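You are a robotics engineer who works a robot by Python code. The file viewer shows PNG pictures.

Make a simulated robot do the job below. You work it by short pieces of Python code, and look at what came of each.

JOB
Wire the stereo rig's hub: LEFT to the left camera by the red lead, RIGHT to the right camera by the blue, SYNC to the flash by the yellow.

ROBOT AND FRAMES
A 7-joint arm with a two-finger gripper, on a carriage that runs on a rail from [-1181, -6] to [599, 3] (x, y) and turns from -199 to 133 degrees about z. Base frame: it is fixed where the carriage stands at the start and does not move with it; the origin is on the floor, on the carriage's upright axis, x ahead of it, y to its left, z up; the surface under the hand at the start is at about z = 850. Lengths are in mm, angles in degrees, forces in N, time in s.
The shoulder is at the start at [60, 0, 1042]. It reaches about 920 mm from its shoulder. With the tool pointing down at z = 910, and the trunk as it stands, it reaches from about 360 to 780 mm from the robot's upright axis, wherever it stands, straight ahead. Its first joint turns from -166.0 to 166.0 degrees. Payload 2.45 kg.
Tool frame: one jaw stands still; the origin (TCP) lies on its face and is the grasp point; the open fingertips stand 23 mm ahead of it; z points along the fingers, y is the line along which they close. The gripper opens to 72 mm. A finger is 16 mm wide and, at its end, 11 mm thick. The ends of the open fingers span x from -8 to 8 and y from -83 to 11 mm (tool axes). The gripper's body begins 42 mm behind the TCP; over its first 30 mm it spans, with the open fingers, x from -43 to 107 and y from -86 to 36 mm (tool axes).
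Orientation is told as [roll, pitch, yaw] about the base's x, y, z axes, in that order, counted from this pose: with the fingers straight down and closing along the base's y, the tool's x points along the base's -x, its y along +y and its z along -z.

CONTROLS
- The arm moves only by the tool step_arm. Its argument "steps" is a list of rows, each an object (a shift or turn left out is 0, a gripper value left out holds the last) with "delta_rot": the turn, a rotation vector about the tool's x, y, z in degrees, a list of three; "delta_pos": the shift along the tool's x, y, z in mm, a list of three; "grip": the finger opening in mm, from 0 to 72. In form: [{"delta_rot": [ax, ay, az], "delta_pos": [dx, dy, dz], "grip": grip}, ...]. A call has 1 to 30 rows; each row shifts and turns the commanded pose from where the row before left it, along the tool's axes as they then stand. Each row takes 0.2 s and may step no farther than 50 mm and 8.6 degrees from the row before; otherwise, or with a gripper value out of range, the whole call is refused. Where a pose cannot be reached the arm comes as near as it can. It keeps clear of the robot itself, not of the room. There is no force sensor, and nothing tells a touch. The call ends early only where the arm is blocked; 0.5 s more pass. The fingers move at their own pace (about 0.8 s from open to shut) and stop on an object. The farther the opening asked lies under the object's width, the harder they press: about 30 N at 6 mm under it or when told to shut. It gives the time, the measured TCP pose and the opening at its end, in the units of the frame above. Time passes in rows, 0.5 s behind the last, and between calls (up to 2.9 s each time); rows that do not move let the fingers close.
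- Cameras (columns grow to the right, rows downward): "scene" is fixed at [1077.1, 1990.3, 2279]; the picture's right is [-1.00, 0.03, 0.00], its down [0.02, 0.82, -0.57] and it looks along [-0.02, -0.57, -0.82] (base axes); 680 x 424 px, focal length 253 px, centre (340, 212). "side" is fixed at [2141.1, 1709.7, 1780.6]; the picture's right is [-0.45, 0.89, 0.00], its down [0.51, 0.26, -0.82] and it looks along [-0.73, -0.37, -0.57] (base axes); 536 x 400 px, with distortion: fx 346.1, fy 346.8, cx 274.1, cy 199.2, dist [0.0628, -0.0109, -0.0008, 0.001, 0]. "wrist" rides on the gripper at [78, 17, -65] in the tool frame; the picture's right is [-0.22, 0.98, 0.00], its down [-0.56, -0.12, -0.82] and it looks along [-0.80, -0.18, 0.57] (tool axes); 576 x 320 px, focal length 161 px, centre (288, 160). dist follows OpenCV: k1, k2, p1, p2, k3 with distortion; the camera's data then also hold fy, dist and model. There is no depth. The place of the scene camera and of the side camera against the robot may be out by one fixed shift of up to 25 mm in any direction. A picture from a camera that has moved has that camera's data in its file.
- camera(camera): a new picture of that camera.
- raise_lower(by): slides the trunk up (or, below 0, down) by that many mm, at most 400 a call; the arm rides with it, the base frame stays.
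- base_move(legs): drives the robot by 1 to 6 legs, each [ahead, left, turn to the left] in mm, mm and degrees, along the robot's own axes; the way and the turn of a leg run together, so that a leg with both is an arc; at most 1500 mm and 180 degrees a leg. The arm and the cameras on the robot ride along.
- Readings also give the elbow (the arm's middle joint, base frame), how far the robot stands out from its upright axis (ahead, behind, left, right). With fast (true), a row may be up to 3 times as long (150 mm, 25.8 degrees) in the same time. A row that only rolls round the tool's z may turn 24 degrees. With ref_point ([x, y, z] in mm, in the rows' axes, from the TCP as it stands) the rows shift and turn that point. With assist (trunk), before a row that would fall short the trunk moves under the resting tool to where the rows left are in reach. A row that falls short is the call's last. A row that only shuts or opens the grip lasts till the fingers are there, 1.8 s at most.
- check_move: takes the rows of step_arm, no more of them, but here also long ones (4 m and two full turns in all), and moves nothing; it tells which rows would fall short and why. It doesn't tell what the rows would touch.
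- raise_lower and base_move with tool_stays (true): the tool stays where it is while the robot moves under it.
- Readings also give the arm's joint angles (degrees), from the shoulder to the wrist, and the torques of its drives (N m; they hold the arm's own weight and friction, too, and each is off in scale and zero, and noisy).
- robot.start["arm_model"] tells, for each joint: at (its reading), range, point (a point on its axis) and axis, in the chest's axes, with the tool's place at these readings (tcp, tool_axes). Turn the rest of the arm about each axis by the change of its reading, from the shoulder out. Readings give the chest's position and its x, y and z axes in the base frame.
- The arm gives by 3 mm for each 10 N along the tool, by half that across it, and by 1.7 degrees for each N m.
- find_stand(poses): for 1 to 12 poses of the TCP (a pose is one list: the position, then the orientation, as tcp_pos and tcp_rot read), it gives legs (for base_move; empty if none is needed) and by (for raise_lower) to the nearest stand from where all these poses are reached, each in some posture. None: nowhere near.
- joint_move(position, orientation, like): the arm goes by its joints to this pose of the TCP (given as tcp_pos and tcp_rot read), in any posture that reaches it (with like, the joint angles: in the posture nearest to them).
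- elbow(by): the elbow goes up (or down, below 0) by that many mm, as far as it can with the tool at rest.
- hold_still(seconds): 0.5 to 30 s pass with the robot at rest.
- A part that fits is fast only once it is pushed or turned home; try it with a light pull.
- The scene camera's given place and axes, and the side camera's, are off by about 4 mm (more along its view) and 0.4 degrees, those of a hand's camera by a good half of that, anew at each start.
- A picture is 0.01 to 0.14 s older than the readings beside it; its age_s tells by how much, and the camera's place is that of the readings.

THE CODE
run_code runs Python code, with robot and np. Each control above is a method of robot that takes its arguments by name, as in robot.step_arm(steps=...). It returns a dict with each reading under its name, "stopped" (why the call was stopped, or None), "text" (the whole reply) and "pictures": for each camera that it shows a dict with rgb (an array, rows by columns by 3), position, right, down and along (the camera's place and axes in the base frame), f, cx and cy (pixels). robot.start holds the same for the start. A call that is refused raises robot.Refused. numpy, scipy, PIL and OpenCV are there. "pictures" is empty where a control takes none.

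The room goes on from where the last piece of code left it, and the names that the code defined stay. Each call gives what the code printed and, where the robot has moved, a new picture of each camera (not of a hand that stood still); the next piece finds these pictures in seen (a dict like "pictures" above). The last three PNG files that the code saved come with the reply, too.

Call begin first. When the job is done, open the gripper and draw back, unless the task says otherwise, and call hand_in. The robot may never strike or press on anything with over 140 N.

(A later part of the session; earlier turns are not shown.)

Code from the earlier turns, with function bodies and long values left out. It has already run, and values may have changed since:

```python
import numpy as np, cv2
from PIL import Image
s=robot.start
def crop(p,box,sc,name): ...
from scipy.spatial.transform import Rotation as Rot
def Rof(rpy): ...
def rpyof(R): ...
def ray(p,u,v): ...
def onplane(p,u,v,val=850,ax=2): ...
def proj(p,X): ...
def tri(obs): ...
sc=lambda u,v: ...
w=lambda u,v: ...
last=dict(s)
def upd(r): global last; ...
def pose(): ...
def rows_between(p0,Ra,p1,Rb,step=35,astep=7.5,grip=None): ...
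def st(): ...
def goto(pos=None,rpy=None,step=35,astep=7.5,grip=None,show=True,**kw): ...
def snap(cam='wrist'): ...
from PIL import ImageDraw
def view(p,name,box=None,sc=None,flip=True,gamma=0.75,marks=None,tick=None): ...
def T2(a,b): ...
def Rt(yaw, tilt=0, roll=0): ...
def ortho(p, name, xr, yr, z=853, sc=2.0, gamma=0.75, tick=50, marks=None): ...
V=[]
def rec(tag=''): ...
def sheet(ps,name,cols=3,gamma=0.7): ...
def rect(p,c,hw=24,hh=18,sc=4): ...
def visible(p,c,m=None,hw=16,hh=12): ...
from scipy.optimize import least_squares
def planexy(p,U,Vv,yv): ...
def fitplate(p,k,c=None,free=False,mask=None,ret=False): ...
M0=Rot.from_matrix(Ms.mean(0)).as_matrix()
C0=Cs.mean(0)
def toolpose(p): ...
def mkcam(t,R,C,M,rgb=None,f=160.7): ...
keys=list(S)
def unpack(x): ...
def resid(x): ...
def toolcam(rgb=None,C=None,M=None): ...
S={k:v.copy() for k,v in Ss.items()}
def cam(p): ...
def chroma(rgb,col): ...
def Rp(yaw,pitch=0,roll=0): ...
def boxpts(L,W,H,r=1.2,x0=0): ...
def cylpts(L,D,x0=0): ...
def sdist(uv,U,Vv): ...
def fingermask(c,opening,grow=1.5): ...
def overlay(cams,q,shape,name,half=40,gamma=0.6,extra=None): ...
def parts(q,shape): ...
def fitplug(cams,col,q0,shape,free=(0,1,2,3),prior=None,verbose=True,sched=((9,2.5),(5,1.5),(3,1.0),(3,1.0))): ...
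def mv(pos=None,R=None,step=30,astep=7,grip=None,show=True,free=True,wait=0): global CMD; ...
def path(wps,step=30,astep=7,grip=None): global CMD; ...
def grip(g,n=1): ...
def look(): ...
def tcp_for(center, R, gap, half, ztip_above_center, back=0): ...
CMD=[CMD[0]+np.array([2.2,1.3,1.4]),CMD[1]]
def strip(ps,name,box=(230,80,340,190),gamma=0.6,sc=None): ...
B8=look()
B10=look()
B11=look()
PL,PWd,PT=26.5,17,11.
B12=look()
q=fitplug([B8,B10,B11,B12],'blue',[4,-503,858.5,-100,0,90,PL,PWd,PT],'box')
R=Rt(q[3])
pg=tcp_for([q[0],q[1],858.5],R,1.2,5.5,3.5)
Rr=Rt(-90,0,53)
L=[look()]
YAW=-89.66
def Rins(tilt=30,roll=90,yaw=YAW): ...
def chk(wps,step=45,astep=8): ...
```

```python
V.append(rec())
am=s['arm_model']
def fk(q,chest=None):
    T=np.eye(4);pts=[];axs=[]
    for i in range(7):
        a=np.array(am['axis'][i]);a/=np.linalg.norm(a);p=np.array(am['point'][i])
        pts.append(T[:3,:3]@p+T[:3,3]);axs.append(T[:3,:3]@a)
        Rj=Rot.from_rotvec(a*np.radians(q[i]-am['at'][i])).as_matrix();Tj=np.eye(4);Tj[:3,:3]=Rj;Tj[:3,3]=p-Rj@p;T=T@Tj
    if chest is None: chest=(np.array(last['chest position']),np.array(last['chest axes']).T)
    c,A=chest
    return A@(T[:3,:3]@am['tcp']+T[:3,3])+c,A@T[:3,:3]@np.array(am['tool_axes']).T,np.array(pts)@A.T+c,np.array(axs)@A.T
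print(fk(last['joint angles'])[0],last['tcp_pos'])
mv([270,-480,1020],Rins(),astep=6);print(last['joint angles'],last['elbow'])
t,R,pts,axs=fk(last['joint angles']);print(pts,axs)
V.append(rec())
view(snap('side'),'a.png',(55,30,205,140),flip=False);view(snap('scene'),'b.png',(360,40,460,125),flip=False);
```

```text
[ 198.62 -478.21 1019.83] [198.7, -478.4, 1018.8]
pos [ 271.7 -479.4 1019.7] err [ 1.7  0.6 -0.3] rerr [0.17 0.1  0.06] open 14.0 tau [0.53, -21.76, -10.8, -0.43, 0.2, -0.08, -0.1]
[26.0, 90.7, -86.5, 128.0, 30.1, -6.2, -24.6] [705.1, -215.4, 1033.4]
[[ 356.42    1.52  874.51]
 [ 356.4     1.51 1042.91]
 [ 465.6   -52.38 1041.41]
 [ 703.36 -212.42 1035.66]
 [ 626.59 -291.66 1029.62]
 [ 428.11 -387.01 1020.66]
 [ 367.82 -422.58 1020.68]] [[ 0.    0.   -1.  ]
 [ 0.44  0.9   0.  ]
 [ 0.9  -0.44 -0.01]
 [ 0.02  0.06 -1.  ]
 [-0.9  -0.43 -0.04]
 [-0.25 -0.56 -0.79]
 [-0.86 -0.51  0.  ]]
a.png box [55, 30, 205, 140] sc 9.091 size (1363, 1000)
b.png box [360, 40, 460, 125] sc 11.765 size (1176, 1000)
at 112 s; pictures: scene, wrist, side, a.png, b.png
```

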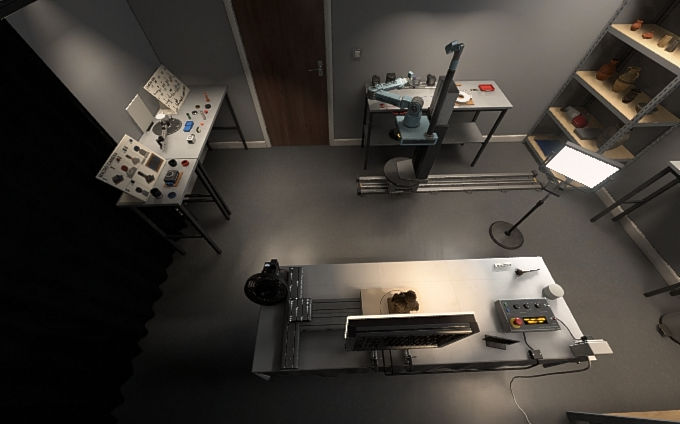

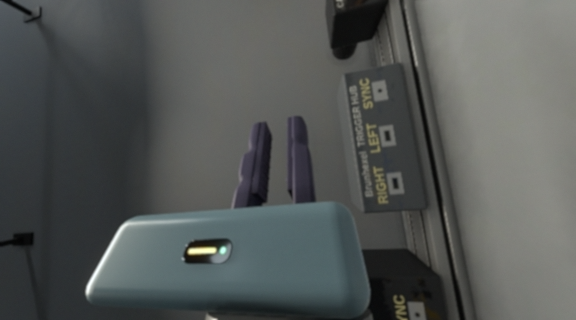

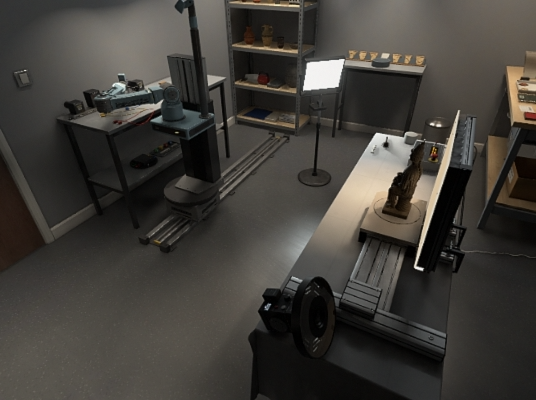

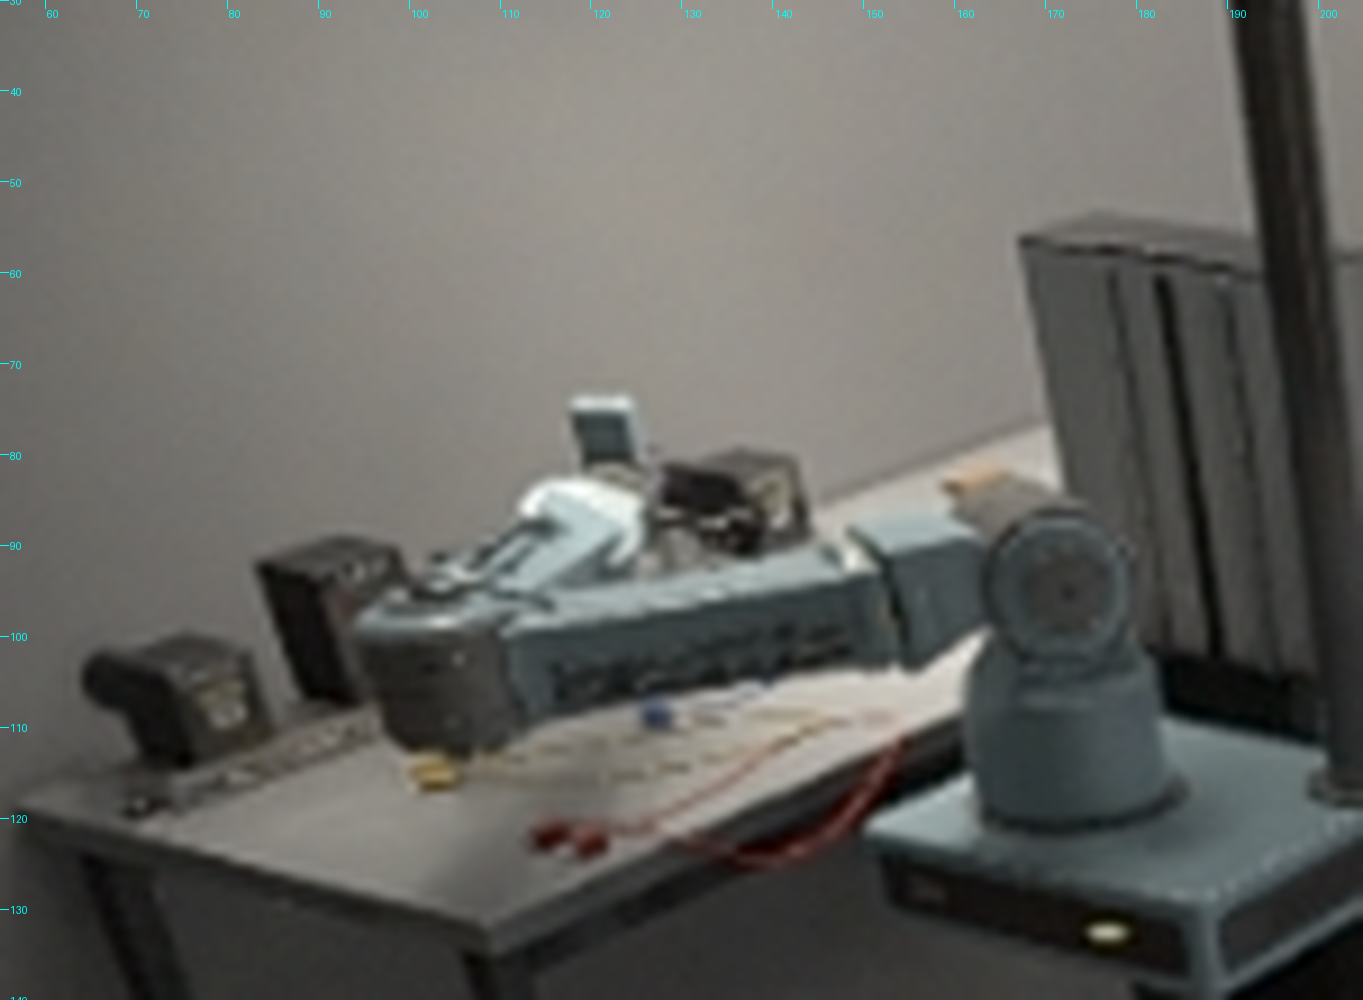

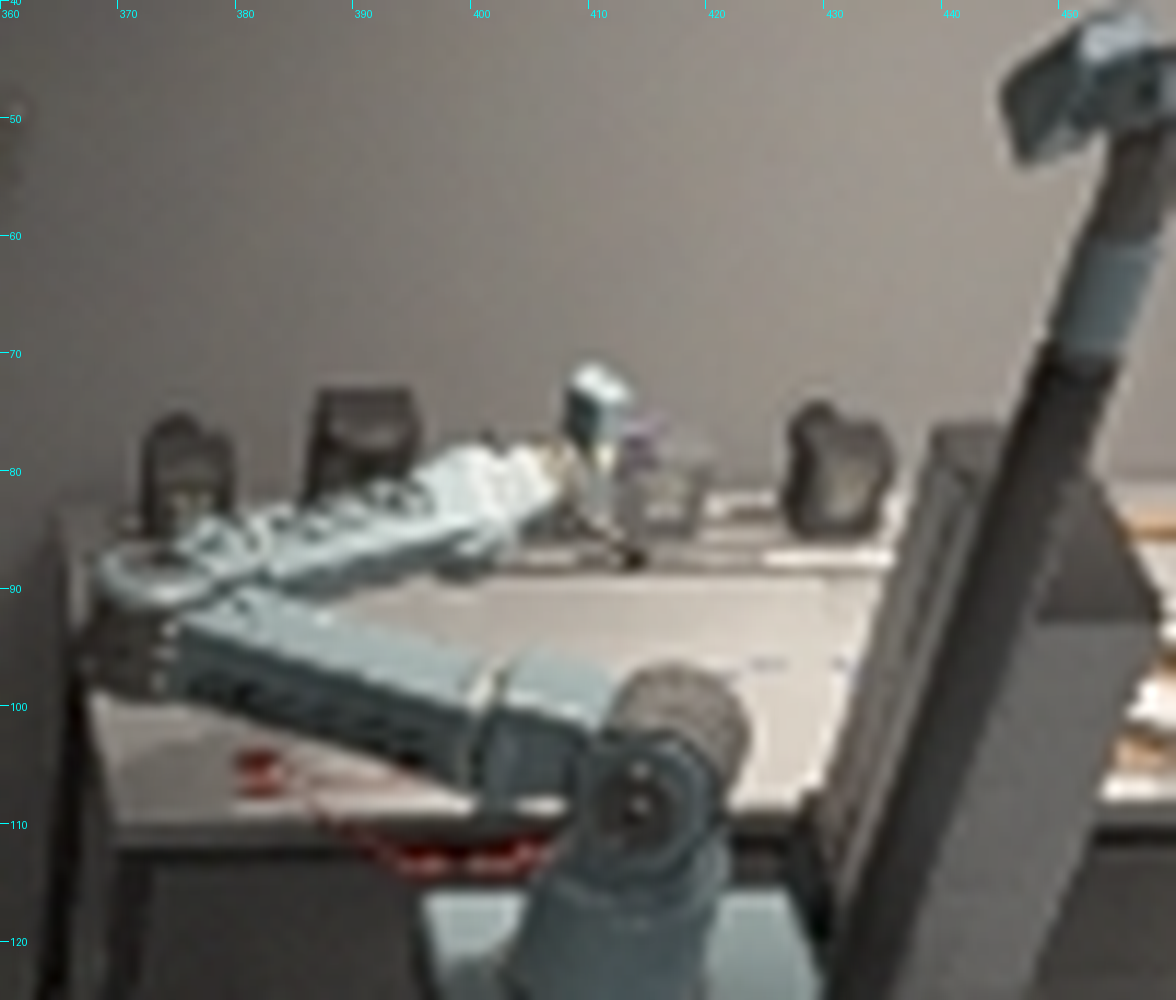

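```python
r=upd(robot.elbow(by=150));print(r['text'])
t,R,pts,axs=fk(last['joint angles']);print(pts[3:],axs[4:])
view(snap('side'),'a.png',(75,30,175,110),flip=False);view(snap('scene'),'b.png',(365,40,435,110),flip=False)
rng=np.array(am['range'])
def ik(pos,R,q0,xs,ez=None,zc=None):
    ch=(np.array([xs,1.,last['chest position'][2] if zc is None else zc]),np.eye(3))
    def f(q):
        t,Rr,pts,axs=fk(q,ch)
        return np.concatenate([t-pos,np.degrees(Rot.from_matrix(Rr@R.T).as_rotvec())*5,[axs[5][2]*30 if ez is None else (pts[3][2]-ez)*0.1]])
    o=least_squares(f,q0,bounds=(rng[:,0],rng[:,1]));t,Rr,pts,axs=fk(o.x,ch)
    return o.x,pts[3],axs[5],o.cost
for k in('LEFT','RIGHT','camL','camR'):
    for xs in(296,450,590):
        q,e,a,c=ik(S[k]+[17,25,-5],Rins(),last['joint angles'],xs);print(k,xs,q.round(),e.round(),a,round(c,2))
```

```text
time_s: 113.8
tcp_pos: [270.5, -478.5, 1020.9]
tcp_rot: [-90.0, 0.2, -59.6]
opening: 14.0
joint angles: [31.2, 67.9, -67.9, 128.0, 85.7, -35.5, -74.3]
joint torques: [-0.11, -20.87, -9.09, -3.47, 0.16, -0.58, -0.06]
elbow: [665.2, -229.7, 1179.3]
trunk travel left (down, up): [-525.0, 65.0]
robot x, y, heading: [294.6, 2.5, -0.3]
stands out: [514.0, 1688.0, 218.0, 500.0]
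chest position: [296.3, 1.9, 1041.0]
chest axes: [[1.0, -0.0049, 0.0003], [0.0049, 1.0, 0.0], [-0.0003, 0.0, 1.0]]
[[ 663.06 -227.85 1180.49]
 [ 598.25 -302.48 1131.1 ]
 [ 428.01 -386.92 1019.51]
 [ 367.67 -422.4  1019.5 ]] [[-0.77 -0.38 -0.51]
 [-0.01 -0.97 -0.24]
 [-0.86 -0.51 -0.  ]]
a.png box [75, 30, 175, 110] sc 12.5 size (1250, 1000)
b.png box [365, 40, 435, 110] sc 14.286 size (1000, 1000)
LEFT 296 [ 40.  86. -64. 106. 110. -31. -90.] [ 644. -288. 1052.] [ 0.01 -1.   -0.  ] 0.0
LEFT 450 [ 139.   82.   59.  105.   69. -142.  -90.] [ 227. -290. 1078.] [ 0.01 -1.   -0.  ] 0.0
LEFT 590 [ 133.   67.   28.   96.   56. -101.  -90.] [ 398. -293. 1169.] [ 0.01 -1.   -0.  ] 0.0
RIGHT 296 [ 43.  74. -48. 103. 115. -53. -90.] [ 630. -289. 1126.] [ 0.01 -1.   -0.  ] 0.0
RIGHT 450 [ 139.   99.   77.  106.   67. -164.  -95.] [ 231. -287.  966.] [ 0.01 -1.    0.08] 4.79
RIGHT 590 [ 135.   70.   39.  101.   62. -116.  -90.] [ 388. -291. 1151.] [ 0.01 -1.    0.  ] 0.0
camL 296 [  48.   73.    0.   64.  140. -121.  -90.] [ 622. -298. 1120.] [ 0.01 -1.    0.  ] 0.0
camL 450 [ 47.  66. -20.  91. 128. -90. -90.] [ 762. -292. 1171.] [ 0.01 -1.    0.  ] 0.0
camL 590 [ 42.  74. -47. 103. 115. -55. -90.] [ 925. -287. 1129.] [ 0.01 -1.    0.  ] 0.0
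camR 296 [ 136.   71.   42.  102.   63. -119.  -90.] [  92. -292. 1144.] [ 0.01 -1.    0.  ] 0.0
camR 450 [131.  67.  15.  86.  49. -84. -90.] [ 261. -296. 1167.] [ 0.01 -1.   -0.  ] 0.0
camR 590 [131.  75.  -2.  60.  39. -55. -90.] [ 383. -299. 1109.] [ 0.01 -1.    0.  ] 0.0
at 114 s; pictures: scene, wrist, side, a.png, b.png
```

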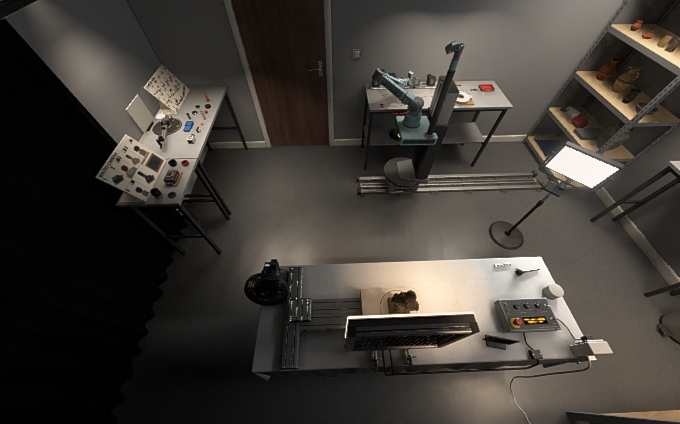

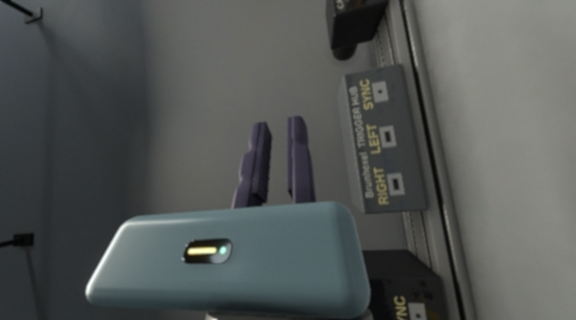

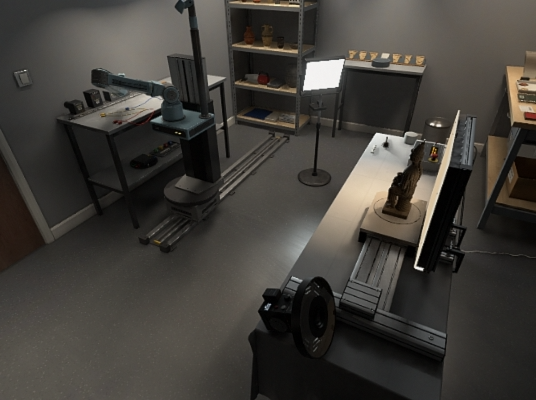

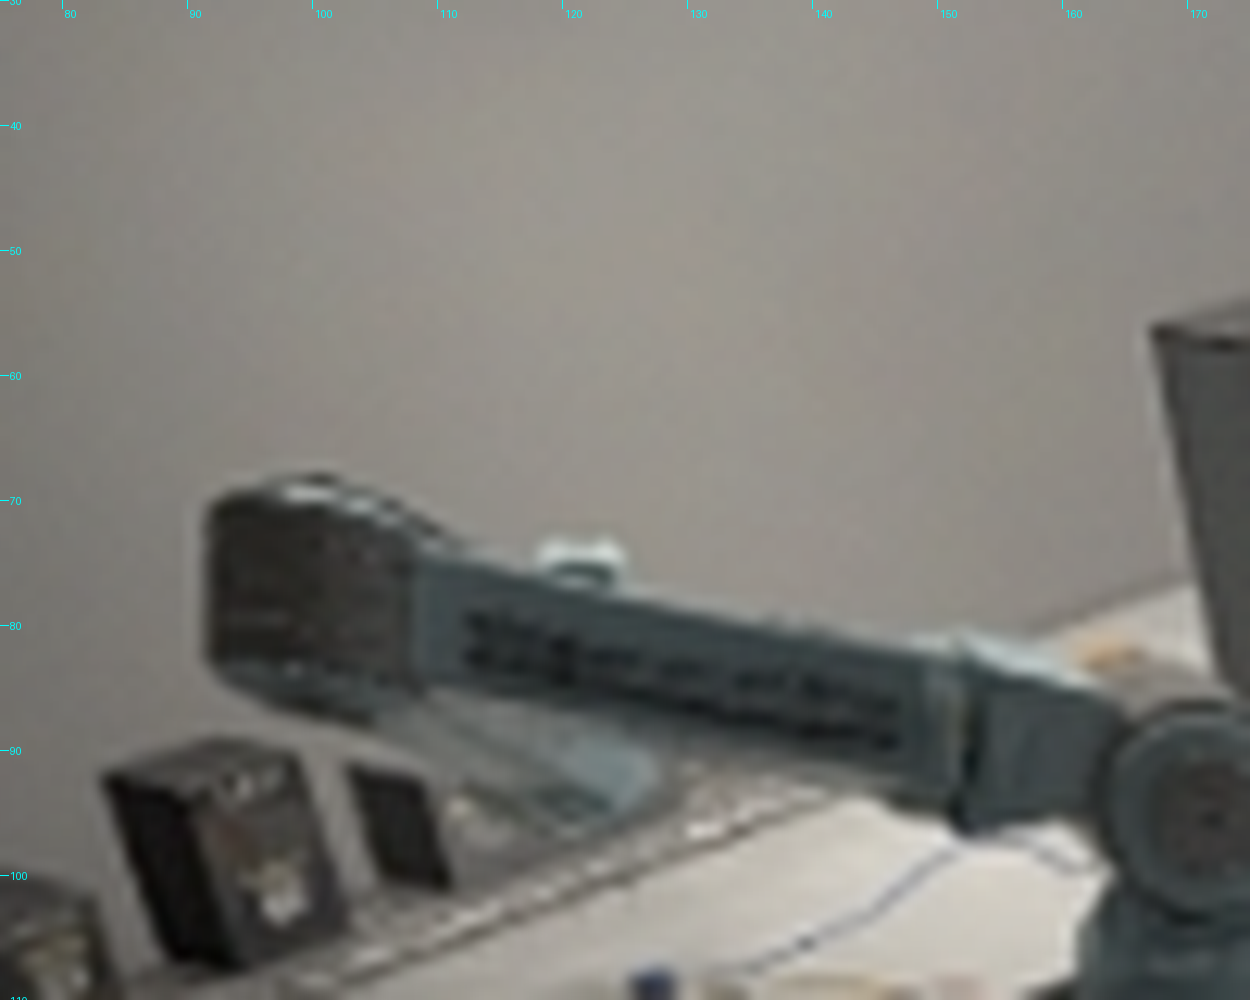

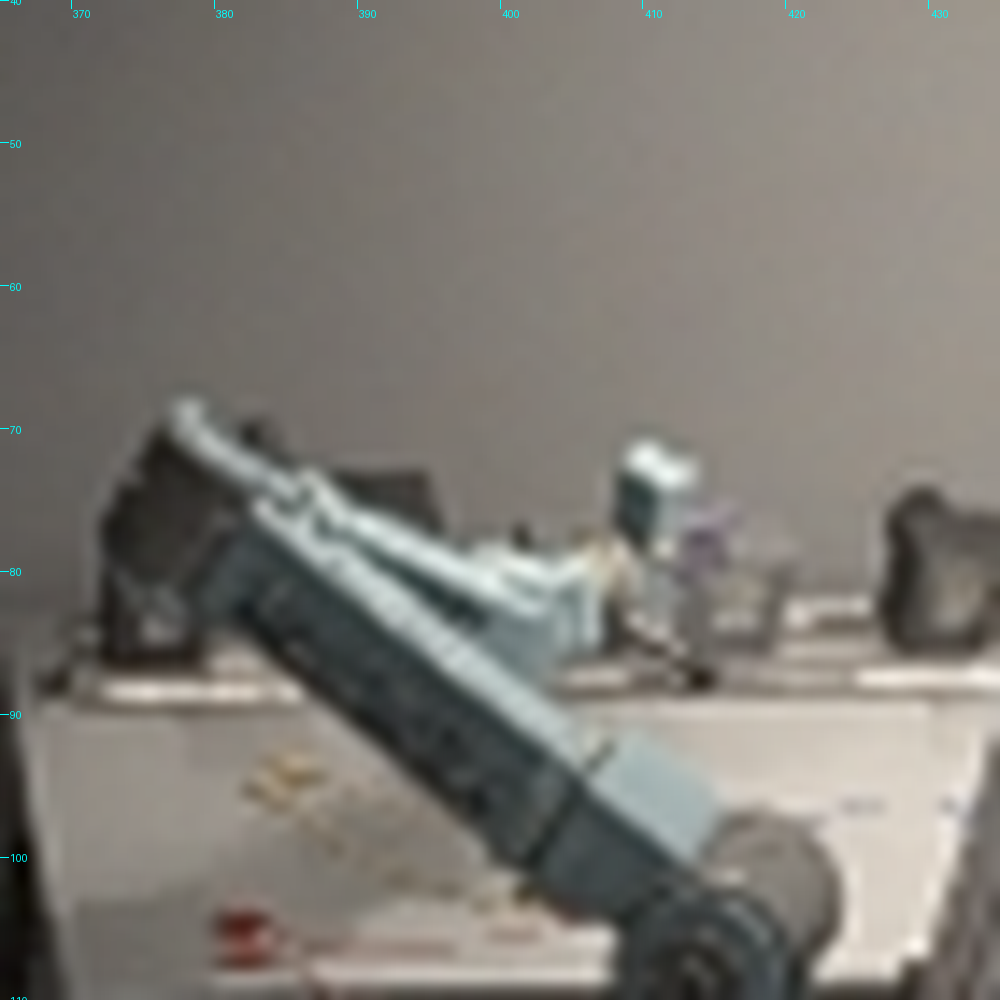

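```python
def rep():
    t,R,pts,axs=fk(last['joint angles']);print('   fk',t,'elbow',pts[3].round(),'ax6',axs[5],'q',last['joint angles'])
mv([270,-540,980]);rep();V.append(rec())
mv([270,-545,945],step=12);rep();V.append(rec())
t0=np.array(last['joint torques'])
for z in(935,927,921,917,914,911,908,905,903):
    r=mv([270,-545,z],step=5,free=False);t=np.array(r['joint torques'])
    if t[1]-t0[1]>3: print('touch');break
    t0=t
rep();V.append(rec())
view(snap('side'),'a.png',(75,50,175,130),flip=False);view(snap('scene'),'b.png',(365,55,435,115),flip=False)
def viewh(p,name,box=None,sc=None,gamma=0.7,marks=None,lines=None):
    # for the rolled hand: turn the picture so that up is up
    if box is None: box=(0,0,576,320)
    box=[int(round(b)) for b in box]
    if sc is None: sc=min(1000/(box[2]-box[0]),1200/(box[3]-box[1]))
    im=Image.fromarray((255*(p['rgb']/255.)**gamma).astype(np.uint8)).crop(box);im=im.resize((int(im.width*sc),int(im.height*sc)),Image.LANCZOS);d=ImageDraw.Draw(im)
    for m in (marks if marks is not None else []):
        x,y=(m[0]-box[0])*sc,(m[1]-box[1])*sc;d.ellipse([x-2,y-2,x+2,y+2],fill='magenta')
    for l,colr in (lines or []):
        h=(np.array(l)-box[:2])*sc;d.line([tuple(x) for x in h]+[tuple(h[0])],fill=colr)
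    im=im.rotate(-90,expand=True)
    if name: im.save(name)
    return np.array(im)
viewh(V[-1],'c.png');
```

```text
pos [ 271.4 -539.6  978.7] err [ 1.4  0.4 -1.3] rerr [0.14 0.08 0.05] open 14.0 tau [0.19, -23.63, -10.29, -2.24, 0.05, -0.59, -0.08]
   fk [ 270.82 -538.24  977.96] elbow [ 651. -265. 1132.] ax6 [ 0.   -0.99 -0.1 ] q [36.9, 74.8, -65.0, 115.8, 96.8, -33.3, -83.6]
pos [ 269.8 -543.6  943.1] err [-0.2  1.4 -1.9] rerr [0.11 0.06 0.04] open 13.6 tau [0.57, -24.27, -10.26, -1.28, 0.07, -0.55, -0.05]
   fk [ 269.9  -542.97  942.78] elbow [ 650. -274. 1101.] ax6 [ 0.   -0.99 -0.12] q [38.1, 79.0, -62.7, 113.6, 99.6, -34.0, -82.0]
pos [ 268.9 -543.6  933.9] err [-1.1  1.4 -1.1] rerr [0.09 0.05 0.03] open 13.8 tau [0.52, -24.24, -10.19, -2.23, 0.18, -0.64, -0.06]
pos [ 269.2 -543.8  926.2] err [-0.8  1.2 -0.8] rerr [0.09 0.05 0.03] open 13.7 tau [-0.27, -24.32, -10.12, -1.36, 0.19, -0.66, -0.07]
pos [ 269.8 -544.2  921.4] err [-0.2  0.8  0.4] rerr [0.09 0.05 0.03] open 13.7 tau [0.26, -24.39, -9.98, -1.66, 0.19, -0.69, -0.06]
pos [ 270.4 -544.3  916.7] err [ 0.4  0.7 -0.3] rerr [0.09 0.05 0.03] open 13.7 tau [0.09, -24.77, -10.5, -1.48, 0.15, -0.65, -0.03]
pos [ 268.6 -545.9  914.6] err [-1.4 -0.9  0.6] rerr [0.09 0.05 0.03] open 13.7 tau [0.34, -24.52, -10.31, -1.03, 0.22, -0.63, -0.02]
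pos [ 270.5 -543.9  911.7] err [0.5 1.1 0.7] rerr [0.09 0.05 0.03] open 13.7 tau [0.15, -24.58, -10.29, -1.25, 0.23, -0.66, -0.04]
pos [ 269.6 -545.1  908.1] err [-0.4 -0.1  0.1] rerr [0.09 0.05 0.03] open 13.7 tau [0.41, -24.16, -10.44, -1.16, 0.19, -0.65, -0.03]
pos [ 271.  -545.7  905.9] err [ 1.  -0.7  0.9] rerr [0.09 0.05 0.03] open 13.7 tau [0.36, -25.02, -10.43, -1.05, 0.21, -0.69, -0.03]
pos [ 271.5 -544.6  904.5] err [1.5 0.4 1.5] rerr [0.09 0.05 0.03] open 13.7 tau [0.19, -24.79, -10.51, -1.08, 0.2, -0.66, 0.0]
   fk [ 270.44 -544.1   902.89] elbow [ 650. -280. 1068.] ax6 [ 0.   -0.99 -0.15] q [38.9, 83.5, -60.2, 111.4, 102.6, -34.9, -80.2]
a.png box [75, 50, 175, 130] sc 12.5 size (1250, 1000)
b.png box [365, 55, 435, 115] sc 16.667 size (1166, 1000)
at 122 s; pictures: scene, wrist, side, a.png, b.png, c.png
```

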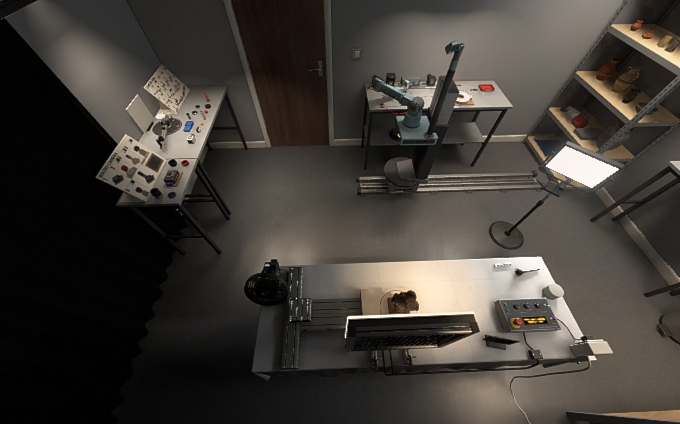

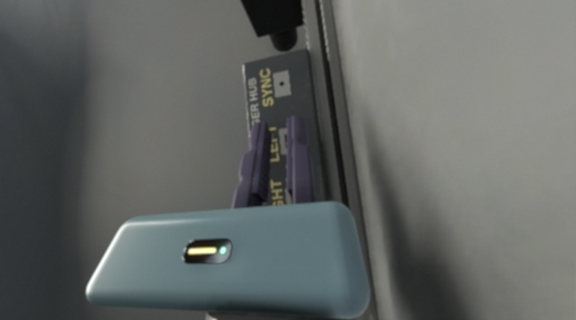

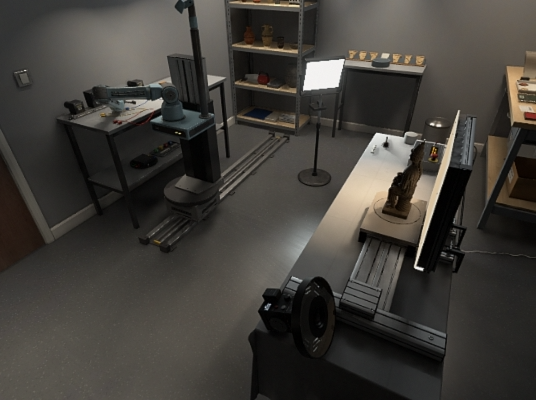

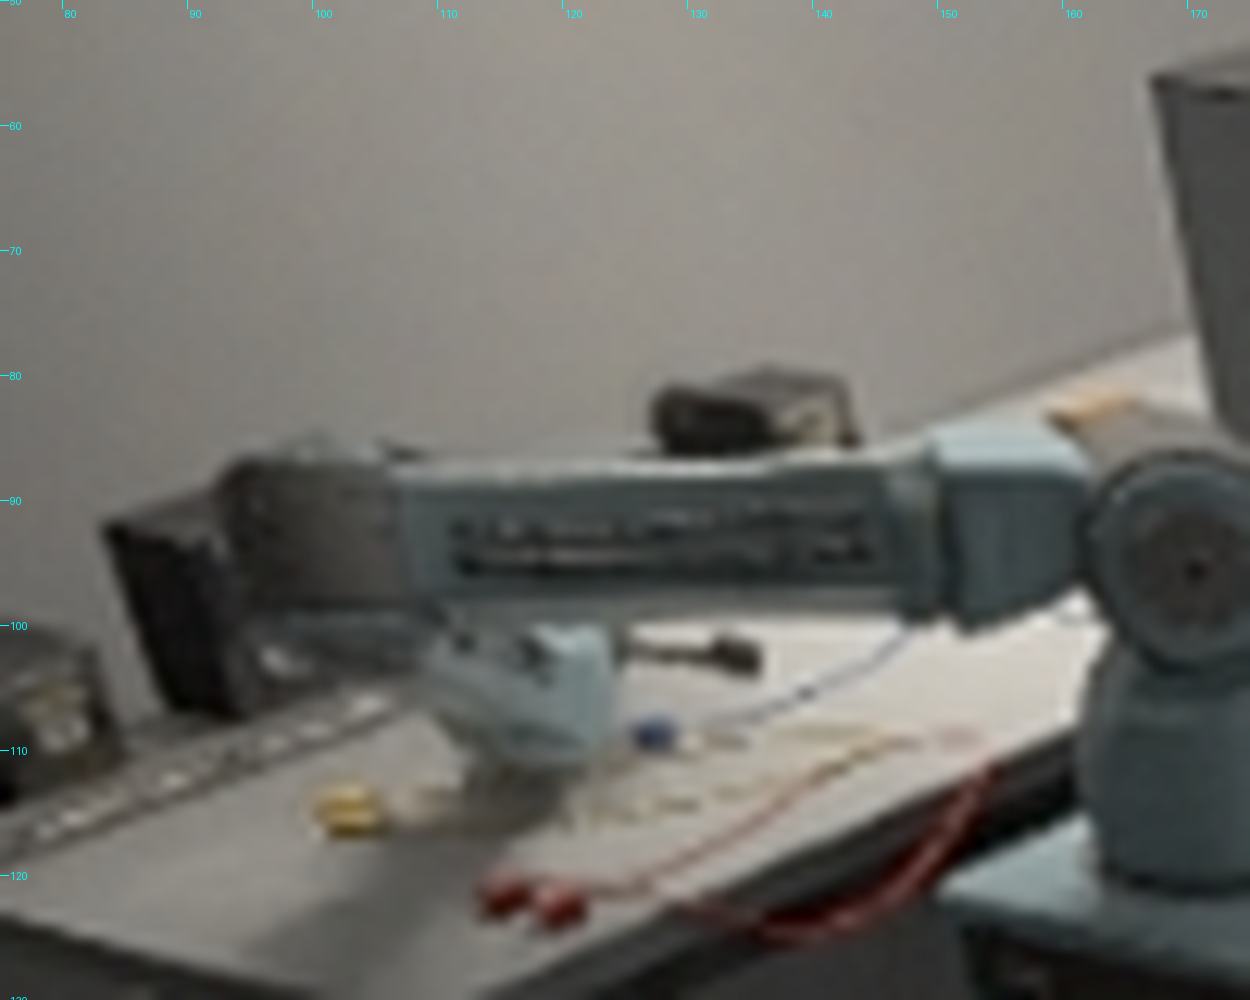

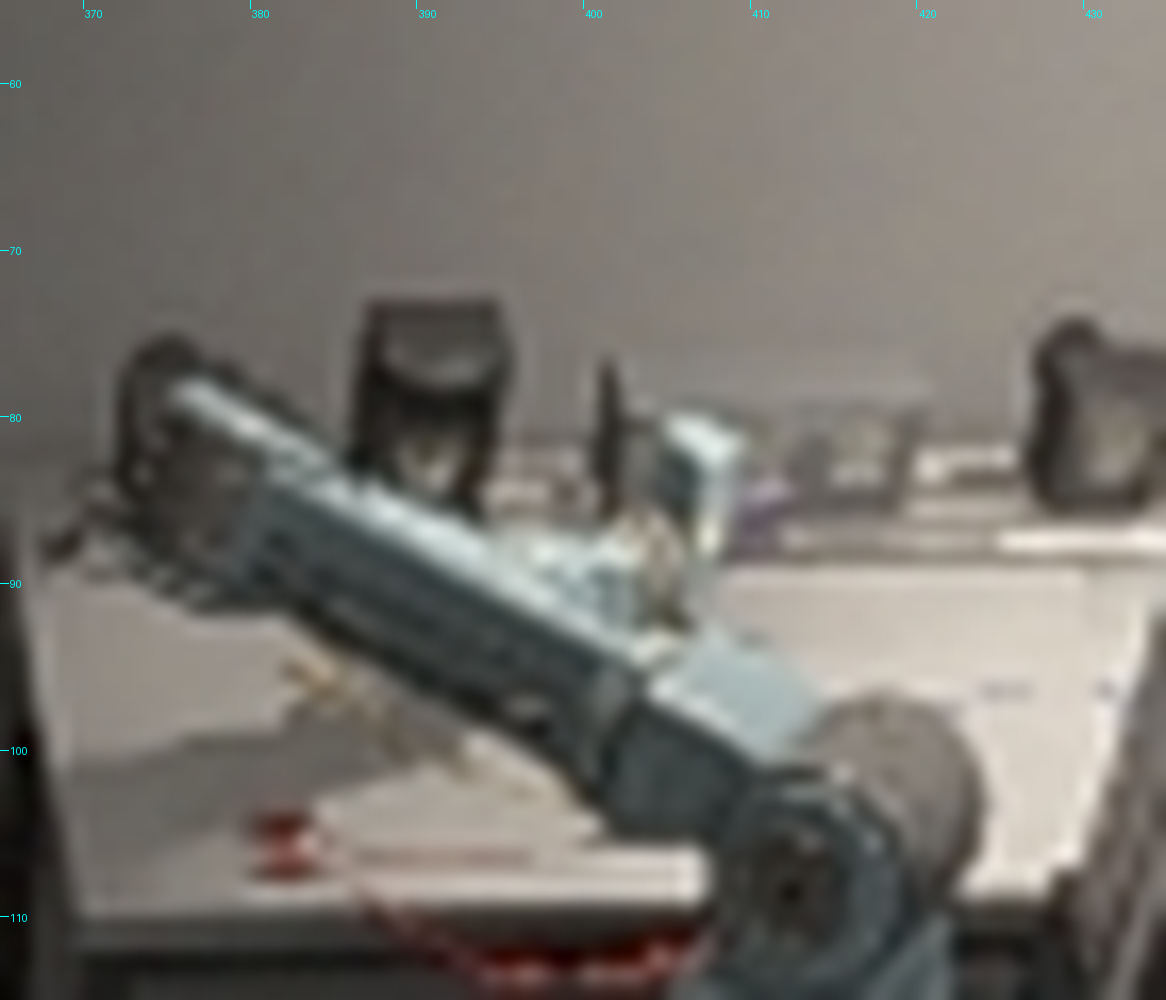

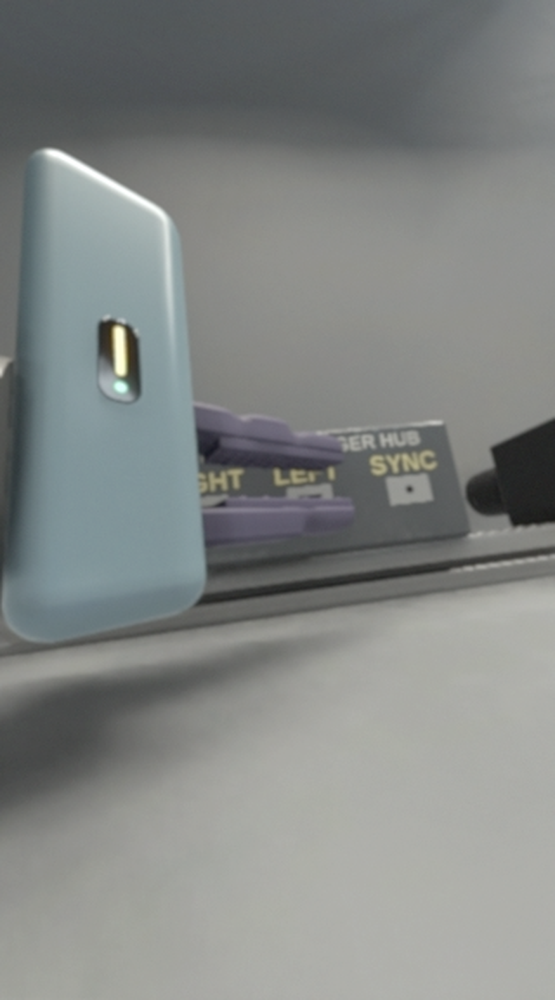

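```python
def rec(tag=''):
    p=snap(); p=dict(p); p['tcp']=np.array(last['tcp_pos'],float); p['R']=Rof(last['tcp_rot']); p['tag']=tag; p['open']=last['opening']
    p['fk']=fk(last['joint angles'])[:2];p['tau']=np.array(last['joint torques']);p['q']=np.array(last['joint angles']);return p
n1=len(V)
for pos in([270,-550,932],[310,-555,932],[370,-550,932],[230,-555,935],[120,-545,945],[70,-545,945]):
    mv(pos,step=20);rep();V.append(rec())
Image.fromarray(np.hstack([viewh(p,None,(180,0,420,320),1) for p in V[n1:]])).save('a.png')
```

```text
pos [ 269.8 -550.4  934.1] err [-0.2 -0.4  2.1] rerr [ 0.14 -0.03  0.03] open 14.0 tau [-0.08, -23.88, -10.71, -1.23, 0.08, -0.57, -0.02]
   fk [ 269.7  -549.59  932.69] elbow [ 647. -280. 1094.] ax6 [ 0.   -0.99 -0.11] q [39.0, 79.9, -61.8, 111.9, 101.1, -34.5, -82.8]
pos [ 310.4 -553.2  931.9] err [ 0.4  1.8 -0.1] rerr [0.06 0.06 0.02] open 14.0 tau [0.29, -25.8, -9.87, -2.54, 0.06, -0.64, -0.09]
   fk [ 309.65 -553.46  931.6 ] elbow [ 658. -265. 1107.] ax6 [ 0.01 -1.    0.01] q [36.5, 77.8, -58.9, 109.5, 111.3, -39.3, -91.2]
pos [ 369.4 -549.8  931.1] err [-0.6  0.2 -0.9] rerr [0.05 0.05 0.02] open 14.0 tau [-0.32, -26.04, -9.26, -2.72, -0.04, -0.59, -0.07]
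   fk [ 369.49 -548.96  932.1 ] elbow [ 673. -240. 1127.] ax6 [ 0.   -0.99  0.13] q [32.6, 74.7, -54.6, 106.8, 122.5, -47.5, -98.6]
pos [ 228.  -557.6  934.1] err [-2.  -2.6 -0.9] rerr [0.13 0.09 0.02] open 14.0 tau [1.15, -25.47, -11.03, -1.57, 0.17, -0.59, -0.08]
   fk [ 226.96 -557.18  935.18] elbow [ 622. -304. 1089.] ax6 [-0.01 -0.97 -0.24] q [43.6, 80.8, -63.3, 111.7, 90.8, -32.8, -74.4]
pos [ 121.1 -546.2  945.9] err [ 1.1 -1.2  0.9] rerr [-0.02 -0.12  0.11] open 14.0 tau [0.99, -25.74, -10.44, -1.91, 0.35, -0.46, 0.0]
   fk [ 119.88 -545.77  945.25] elbow [ 544. -356. 1105.] ax6 [-0.09 -0.83 -0.55] q [57.0, 78.4, -62.6, 113.3, 66.2, -39.7, -51.2]
pos [  72.5 -544.2  945.1] err [2.5 0.8 0.1] rerr [-0.02 -0.09  0.09] open 14.0 tau [0.08, -26.19, -10.61, -1.85, 0.42, -0.41, -0.05]
   fk [  71.67 -543.23  946.13] elbow [ 499. -375. 1112.] ax6 [-0.12 -0.79 -0.6 ] q [64.3, 77.6, -61.3, 111.3, 60.5, -43.7, -46.4]
at 129 s; pictures: scene, wrist, side, a.png
```

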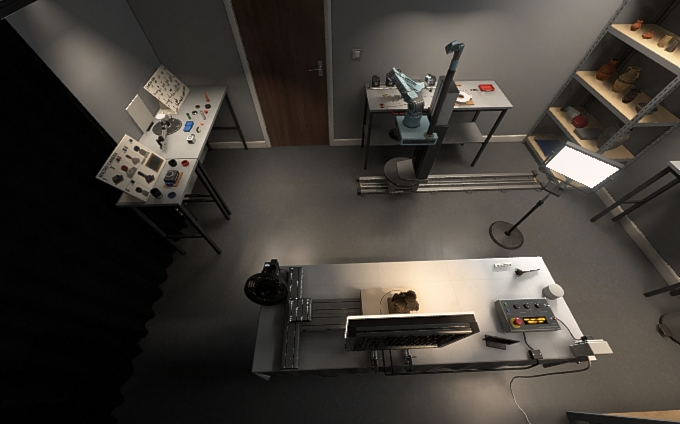

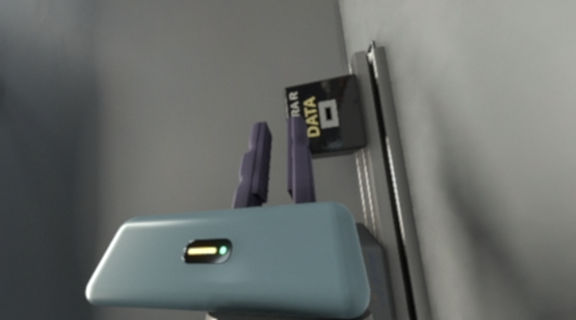

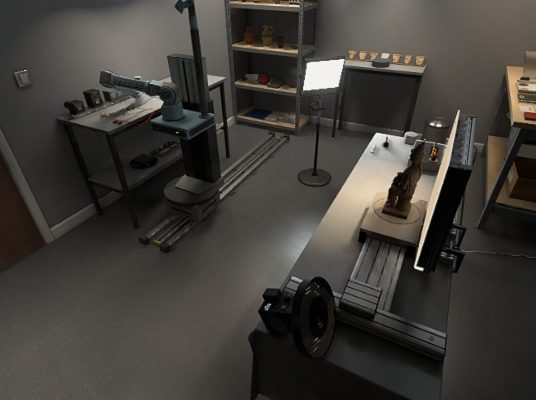

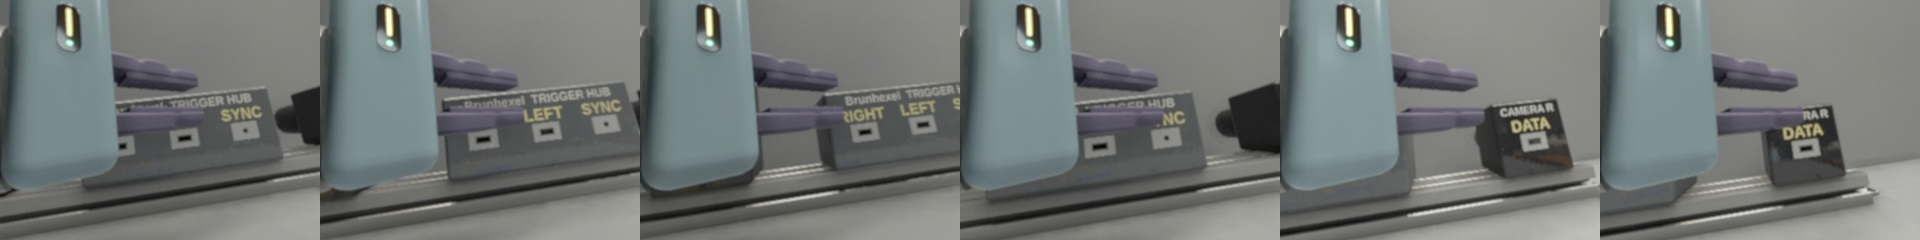

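```python
path([([100,-520,1020],None),([250,-480,1030],Rins(15,30))],astep=6);rep()
def toolpose(p):
    Mc=np.array([p['right'],p['down'],p['along']]).T
    R=Rot.from_matrix(np.array([p['R'],Rot.from_matrix(Mc).as_matrix()@M0.T])).mean().as_matrix()
    t=(p['tcp']+p['position']-R@C0)/2
    return t,R
FM={}
def fmask(op,grow=2.5):
    k=(round(op),grow)
    if k not in FM: FM[k]=fingermask(None,op,grow)
    return FM[k]
PW,PH=13.4,8.45
OBS=[]
for i,p in enumerate(V):
    c=cam(p);m=fmask(p['open'])
    for k in S:
        if visible(c,S[k],m,15,10) and np.linalg.norm(c['position']-S[k])<340:
            uv,q,e=fitplate(c,k,mask=m)
            if i>=19: print(k,i,q,round(e,3))
            if e<0.1: OBS.append((k,i,uv))
TP=[toolpose(p) for p in V]
x0=np.concatenate([np.concatenate([S[k] for k in keys]),np.zeros(6+6*len(V))])
o=least_squares(resid,x0);Ss,C1,M1,E=unpack(o.x)
sd=np.sqrt(np.diag(np.linalg.inv(o.jac.T@o.jac)))
print('chi2',2*o.cost,'dof',2*len(OBS)-18)
for j,k in enumerate(keys): print(k,Ss[k],sd[3*j:3*j+3])
print('dC',o.x[18:21],sd[18:21],'dM',o.x[21:24],sd[21:24]);print(E.std(0))
for i in range(n1,len(V)): print(V[i]['fk'][0]-(TP[i][0]+E[i,:3]),E[i,:3])
```

```text
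pos [ 248.5 -478.7 1031. ] err [-1.5  1.3  1. ] rerr [-0.22 -0.2  -0.03] open 14.0 q [40.8, 50.3, -79.5, 116.5, 41.4, 38.0, -67.0]
   fk [ 248.57 -479.2  1030.83] elbow [ 571. -236. 1296.] ax6 [ 0.16 -0.9  -0.4 ] q [40.8, 50.3, -79.5, 116.5, 41.4, 38.0, -67.0]
RIGHT 19 [-0.74 -0.71  0.93] 0.051
LEFT 19 [-0.72 -0.66  0.91] 0.053
SYNC 19 [-0.74 -0.65  0.91] 0.034
camR 19 [-0.79 -0.77  0.97] 0.036
RIGHT 20 [-1.99  0.57  0.97] 0.044
LEFT 20 [-1.98  0.58  0.96] 0.04
SYNC 20 [-2.03  0.59  0.95] 0.031
RIGHT 21 [-2.4   0.55  0.93] 0.062
LEFT 21 [-2.07  0.53  0.92] 0.052
SYNC 21 [-1.81  0.52  0.97] 0.046
LEFT 22 [-3.08  0.13  0.92] 0.073
SYNC 22 [-3.17  0.12  0.81] 0.054
SYNC 23 [-1.05  0.72  0.87] 0.039
SYNC 24 [-1.88  0.61  0.87] 0.046
LEFT 25 [-2.07  0.34  0.91] 0.049
SYNC 25 [-2.12  0.37  0.98] 0.039
LEFT 26 [-1.94  0.6   1.  ] 0.053
SYNC 27 [-2.56 -0.14  0.87] 0.059
camR 28 [-1.07  0.57  0.92] 0.045
camR 29 [-1.29  0.34  0.92] 0.05
chi2 61.20518927915563 dof 116
camL [ 611.91 -597.04  911.23] [0.29 0.54 0.34]
flash [ 461.96 -597.78  911.27] [0.22 0.42 0.24]
RIGHT [ 311.98 -598.62  911.35] [0.18 0.39 0.19]
LEFT [ 251.97 -598.86  911.44] [0.17 0.39 0.18]
SYNC [ 192.02 -599.23  911.53] [0.18 0.39 0.18]
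camR [  32.7  -599.86  911.71] [0.31 0.52 0.26]
dC [2.02 0.5  0.43] [0.36 0.24 0.26] dM [-0.14 -0.03 -0.05] [0.06 0.06 0.04]
[0.35 0.38 0.21 0.01 0.03 0.02]
[0.32 1.11 0.14] [-0.01  0.01 -0.17]
[0.06 0.2  0.68] [ 0.06 -0.15  0.05]
[0.61 1.32 0.81] [ 0.04 -0.04 -0.16]
[-1.24 -0.27  0.85] [ 0.51 -0.2   0.51]
[-0.35  0.23  1.09] [-0.33  0.22 -0.07]
[0.15 0.29 1.24] [-0.24  0.07  0.11]
at 133 s; pictures: scene, wrist, side
```

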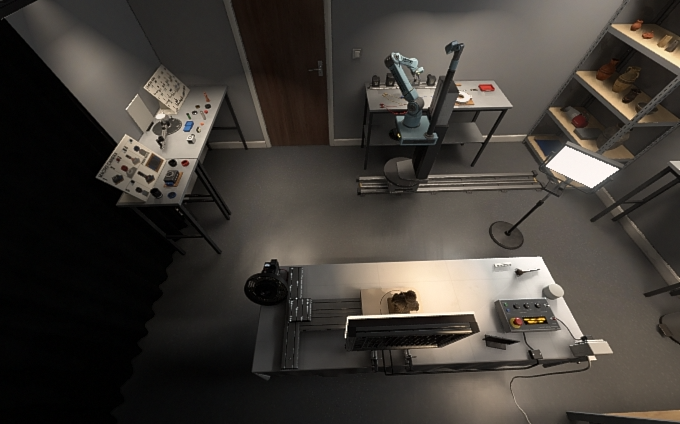

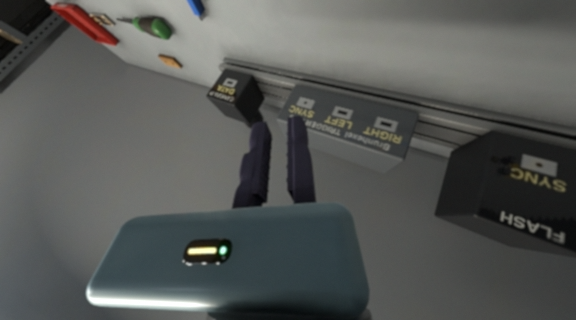

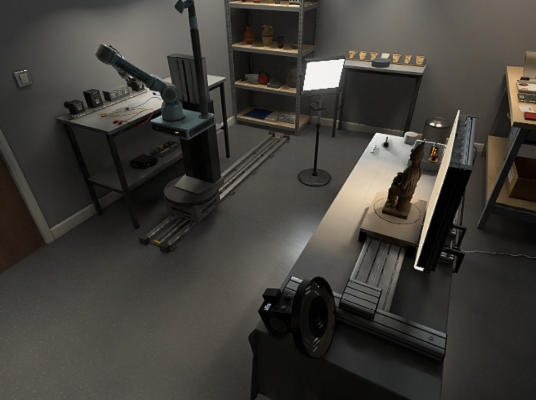

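```python
S={k:v.copy() for k,v in Ss.items()};FM={}
path([([450,-470,960],Rt(-60,0)),([520,-490,915],Rt(-32,0))],grip=30);Y1=look()
cs=[Y1,cam(V[0]),cam(V[1]),cam(V[3]),cam(V[6])]
qy1=fitplug(cs,'yellow',[521,-510,857,-32,0,0,32,14,14],'cyl',free=(0,1,2,3,6,7));overlay(cs,qy1,'cyl','a.png',50)
cs=[Y1,cam(V[0]),cam(V[1]),cam(V[6])]
qy2=fitplug(cs,'yellow',[543,-477,857,-32,0,0,32,14,14],'cyl',free=(0,1,2,3,6,7));overlay(cs,qy2,'cyl','b.png',50)
```

```text
pos [ 520.9 -489.8  916.2] err [0.9 0.2 1.2] rerr [-0.28 -0.06  0.1 ] open 30.0 q [40.6, 48.8, -46.2, 102.9, 30.8, 57.1, -92.9]
yellow [ 520.89 -508.78  856.4   -29.76    0.      0.     28.49   13.61   14.  ] rms 0.199
yellow [ 542.34 -475.44  856.35  -31.09    0.      0.     26.95   13.39   14.  ] rms 0.208
at 135 s; pictures: scene, wrist, side, a.png, b.png
```

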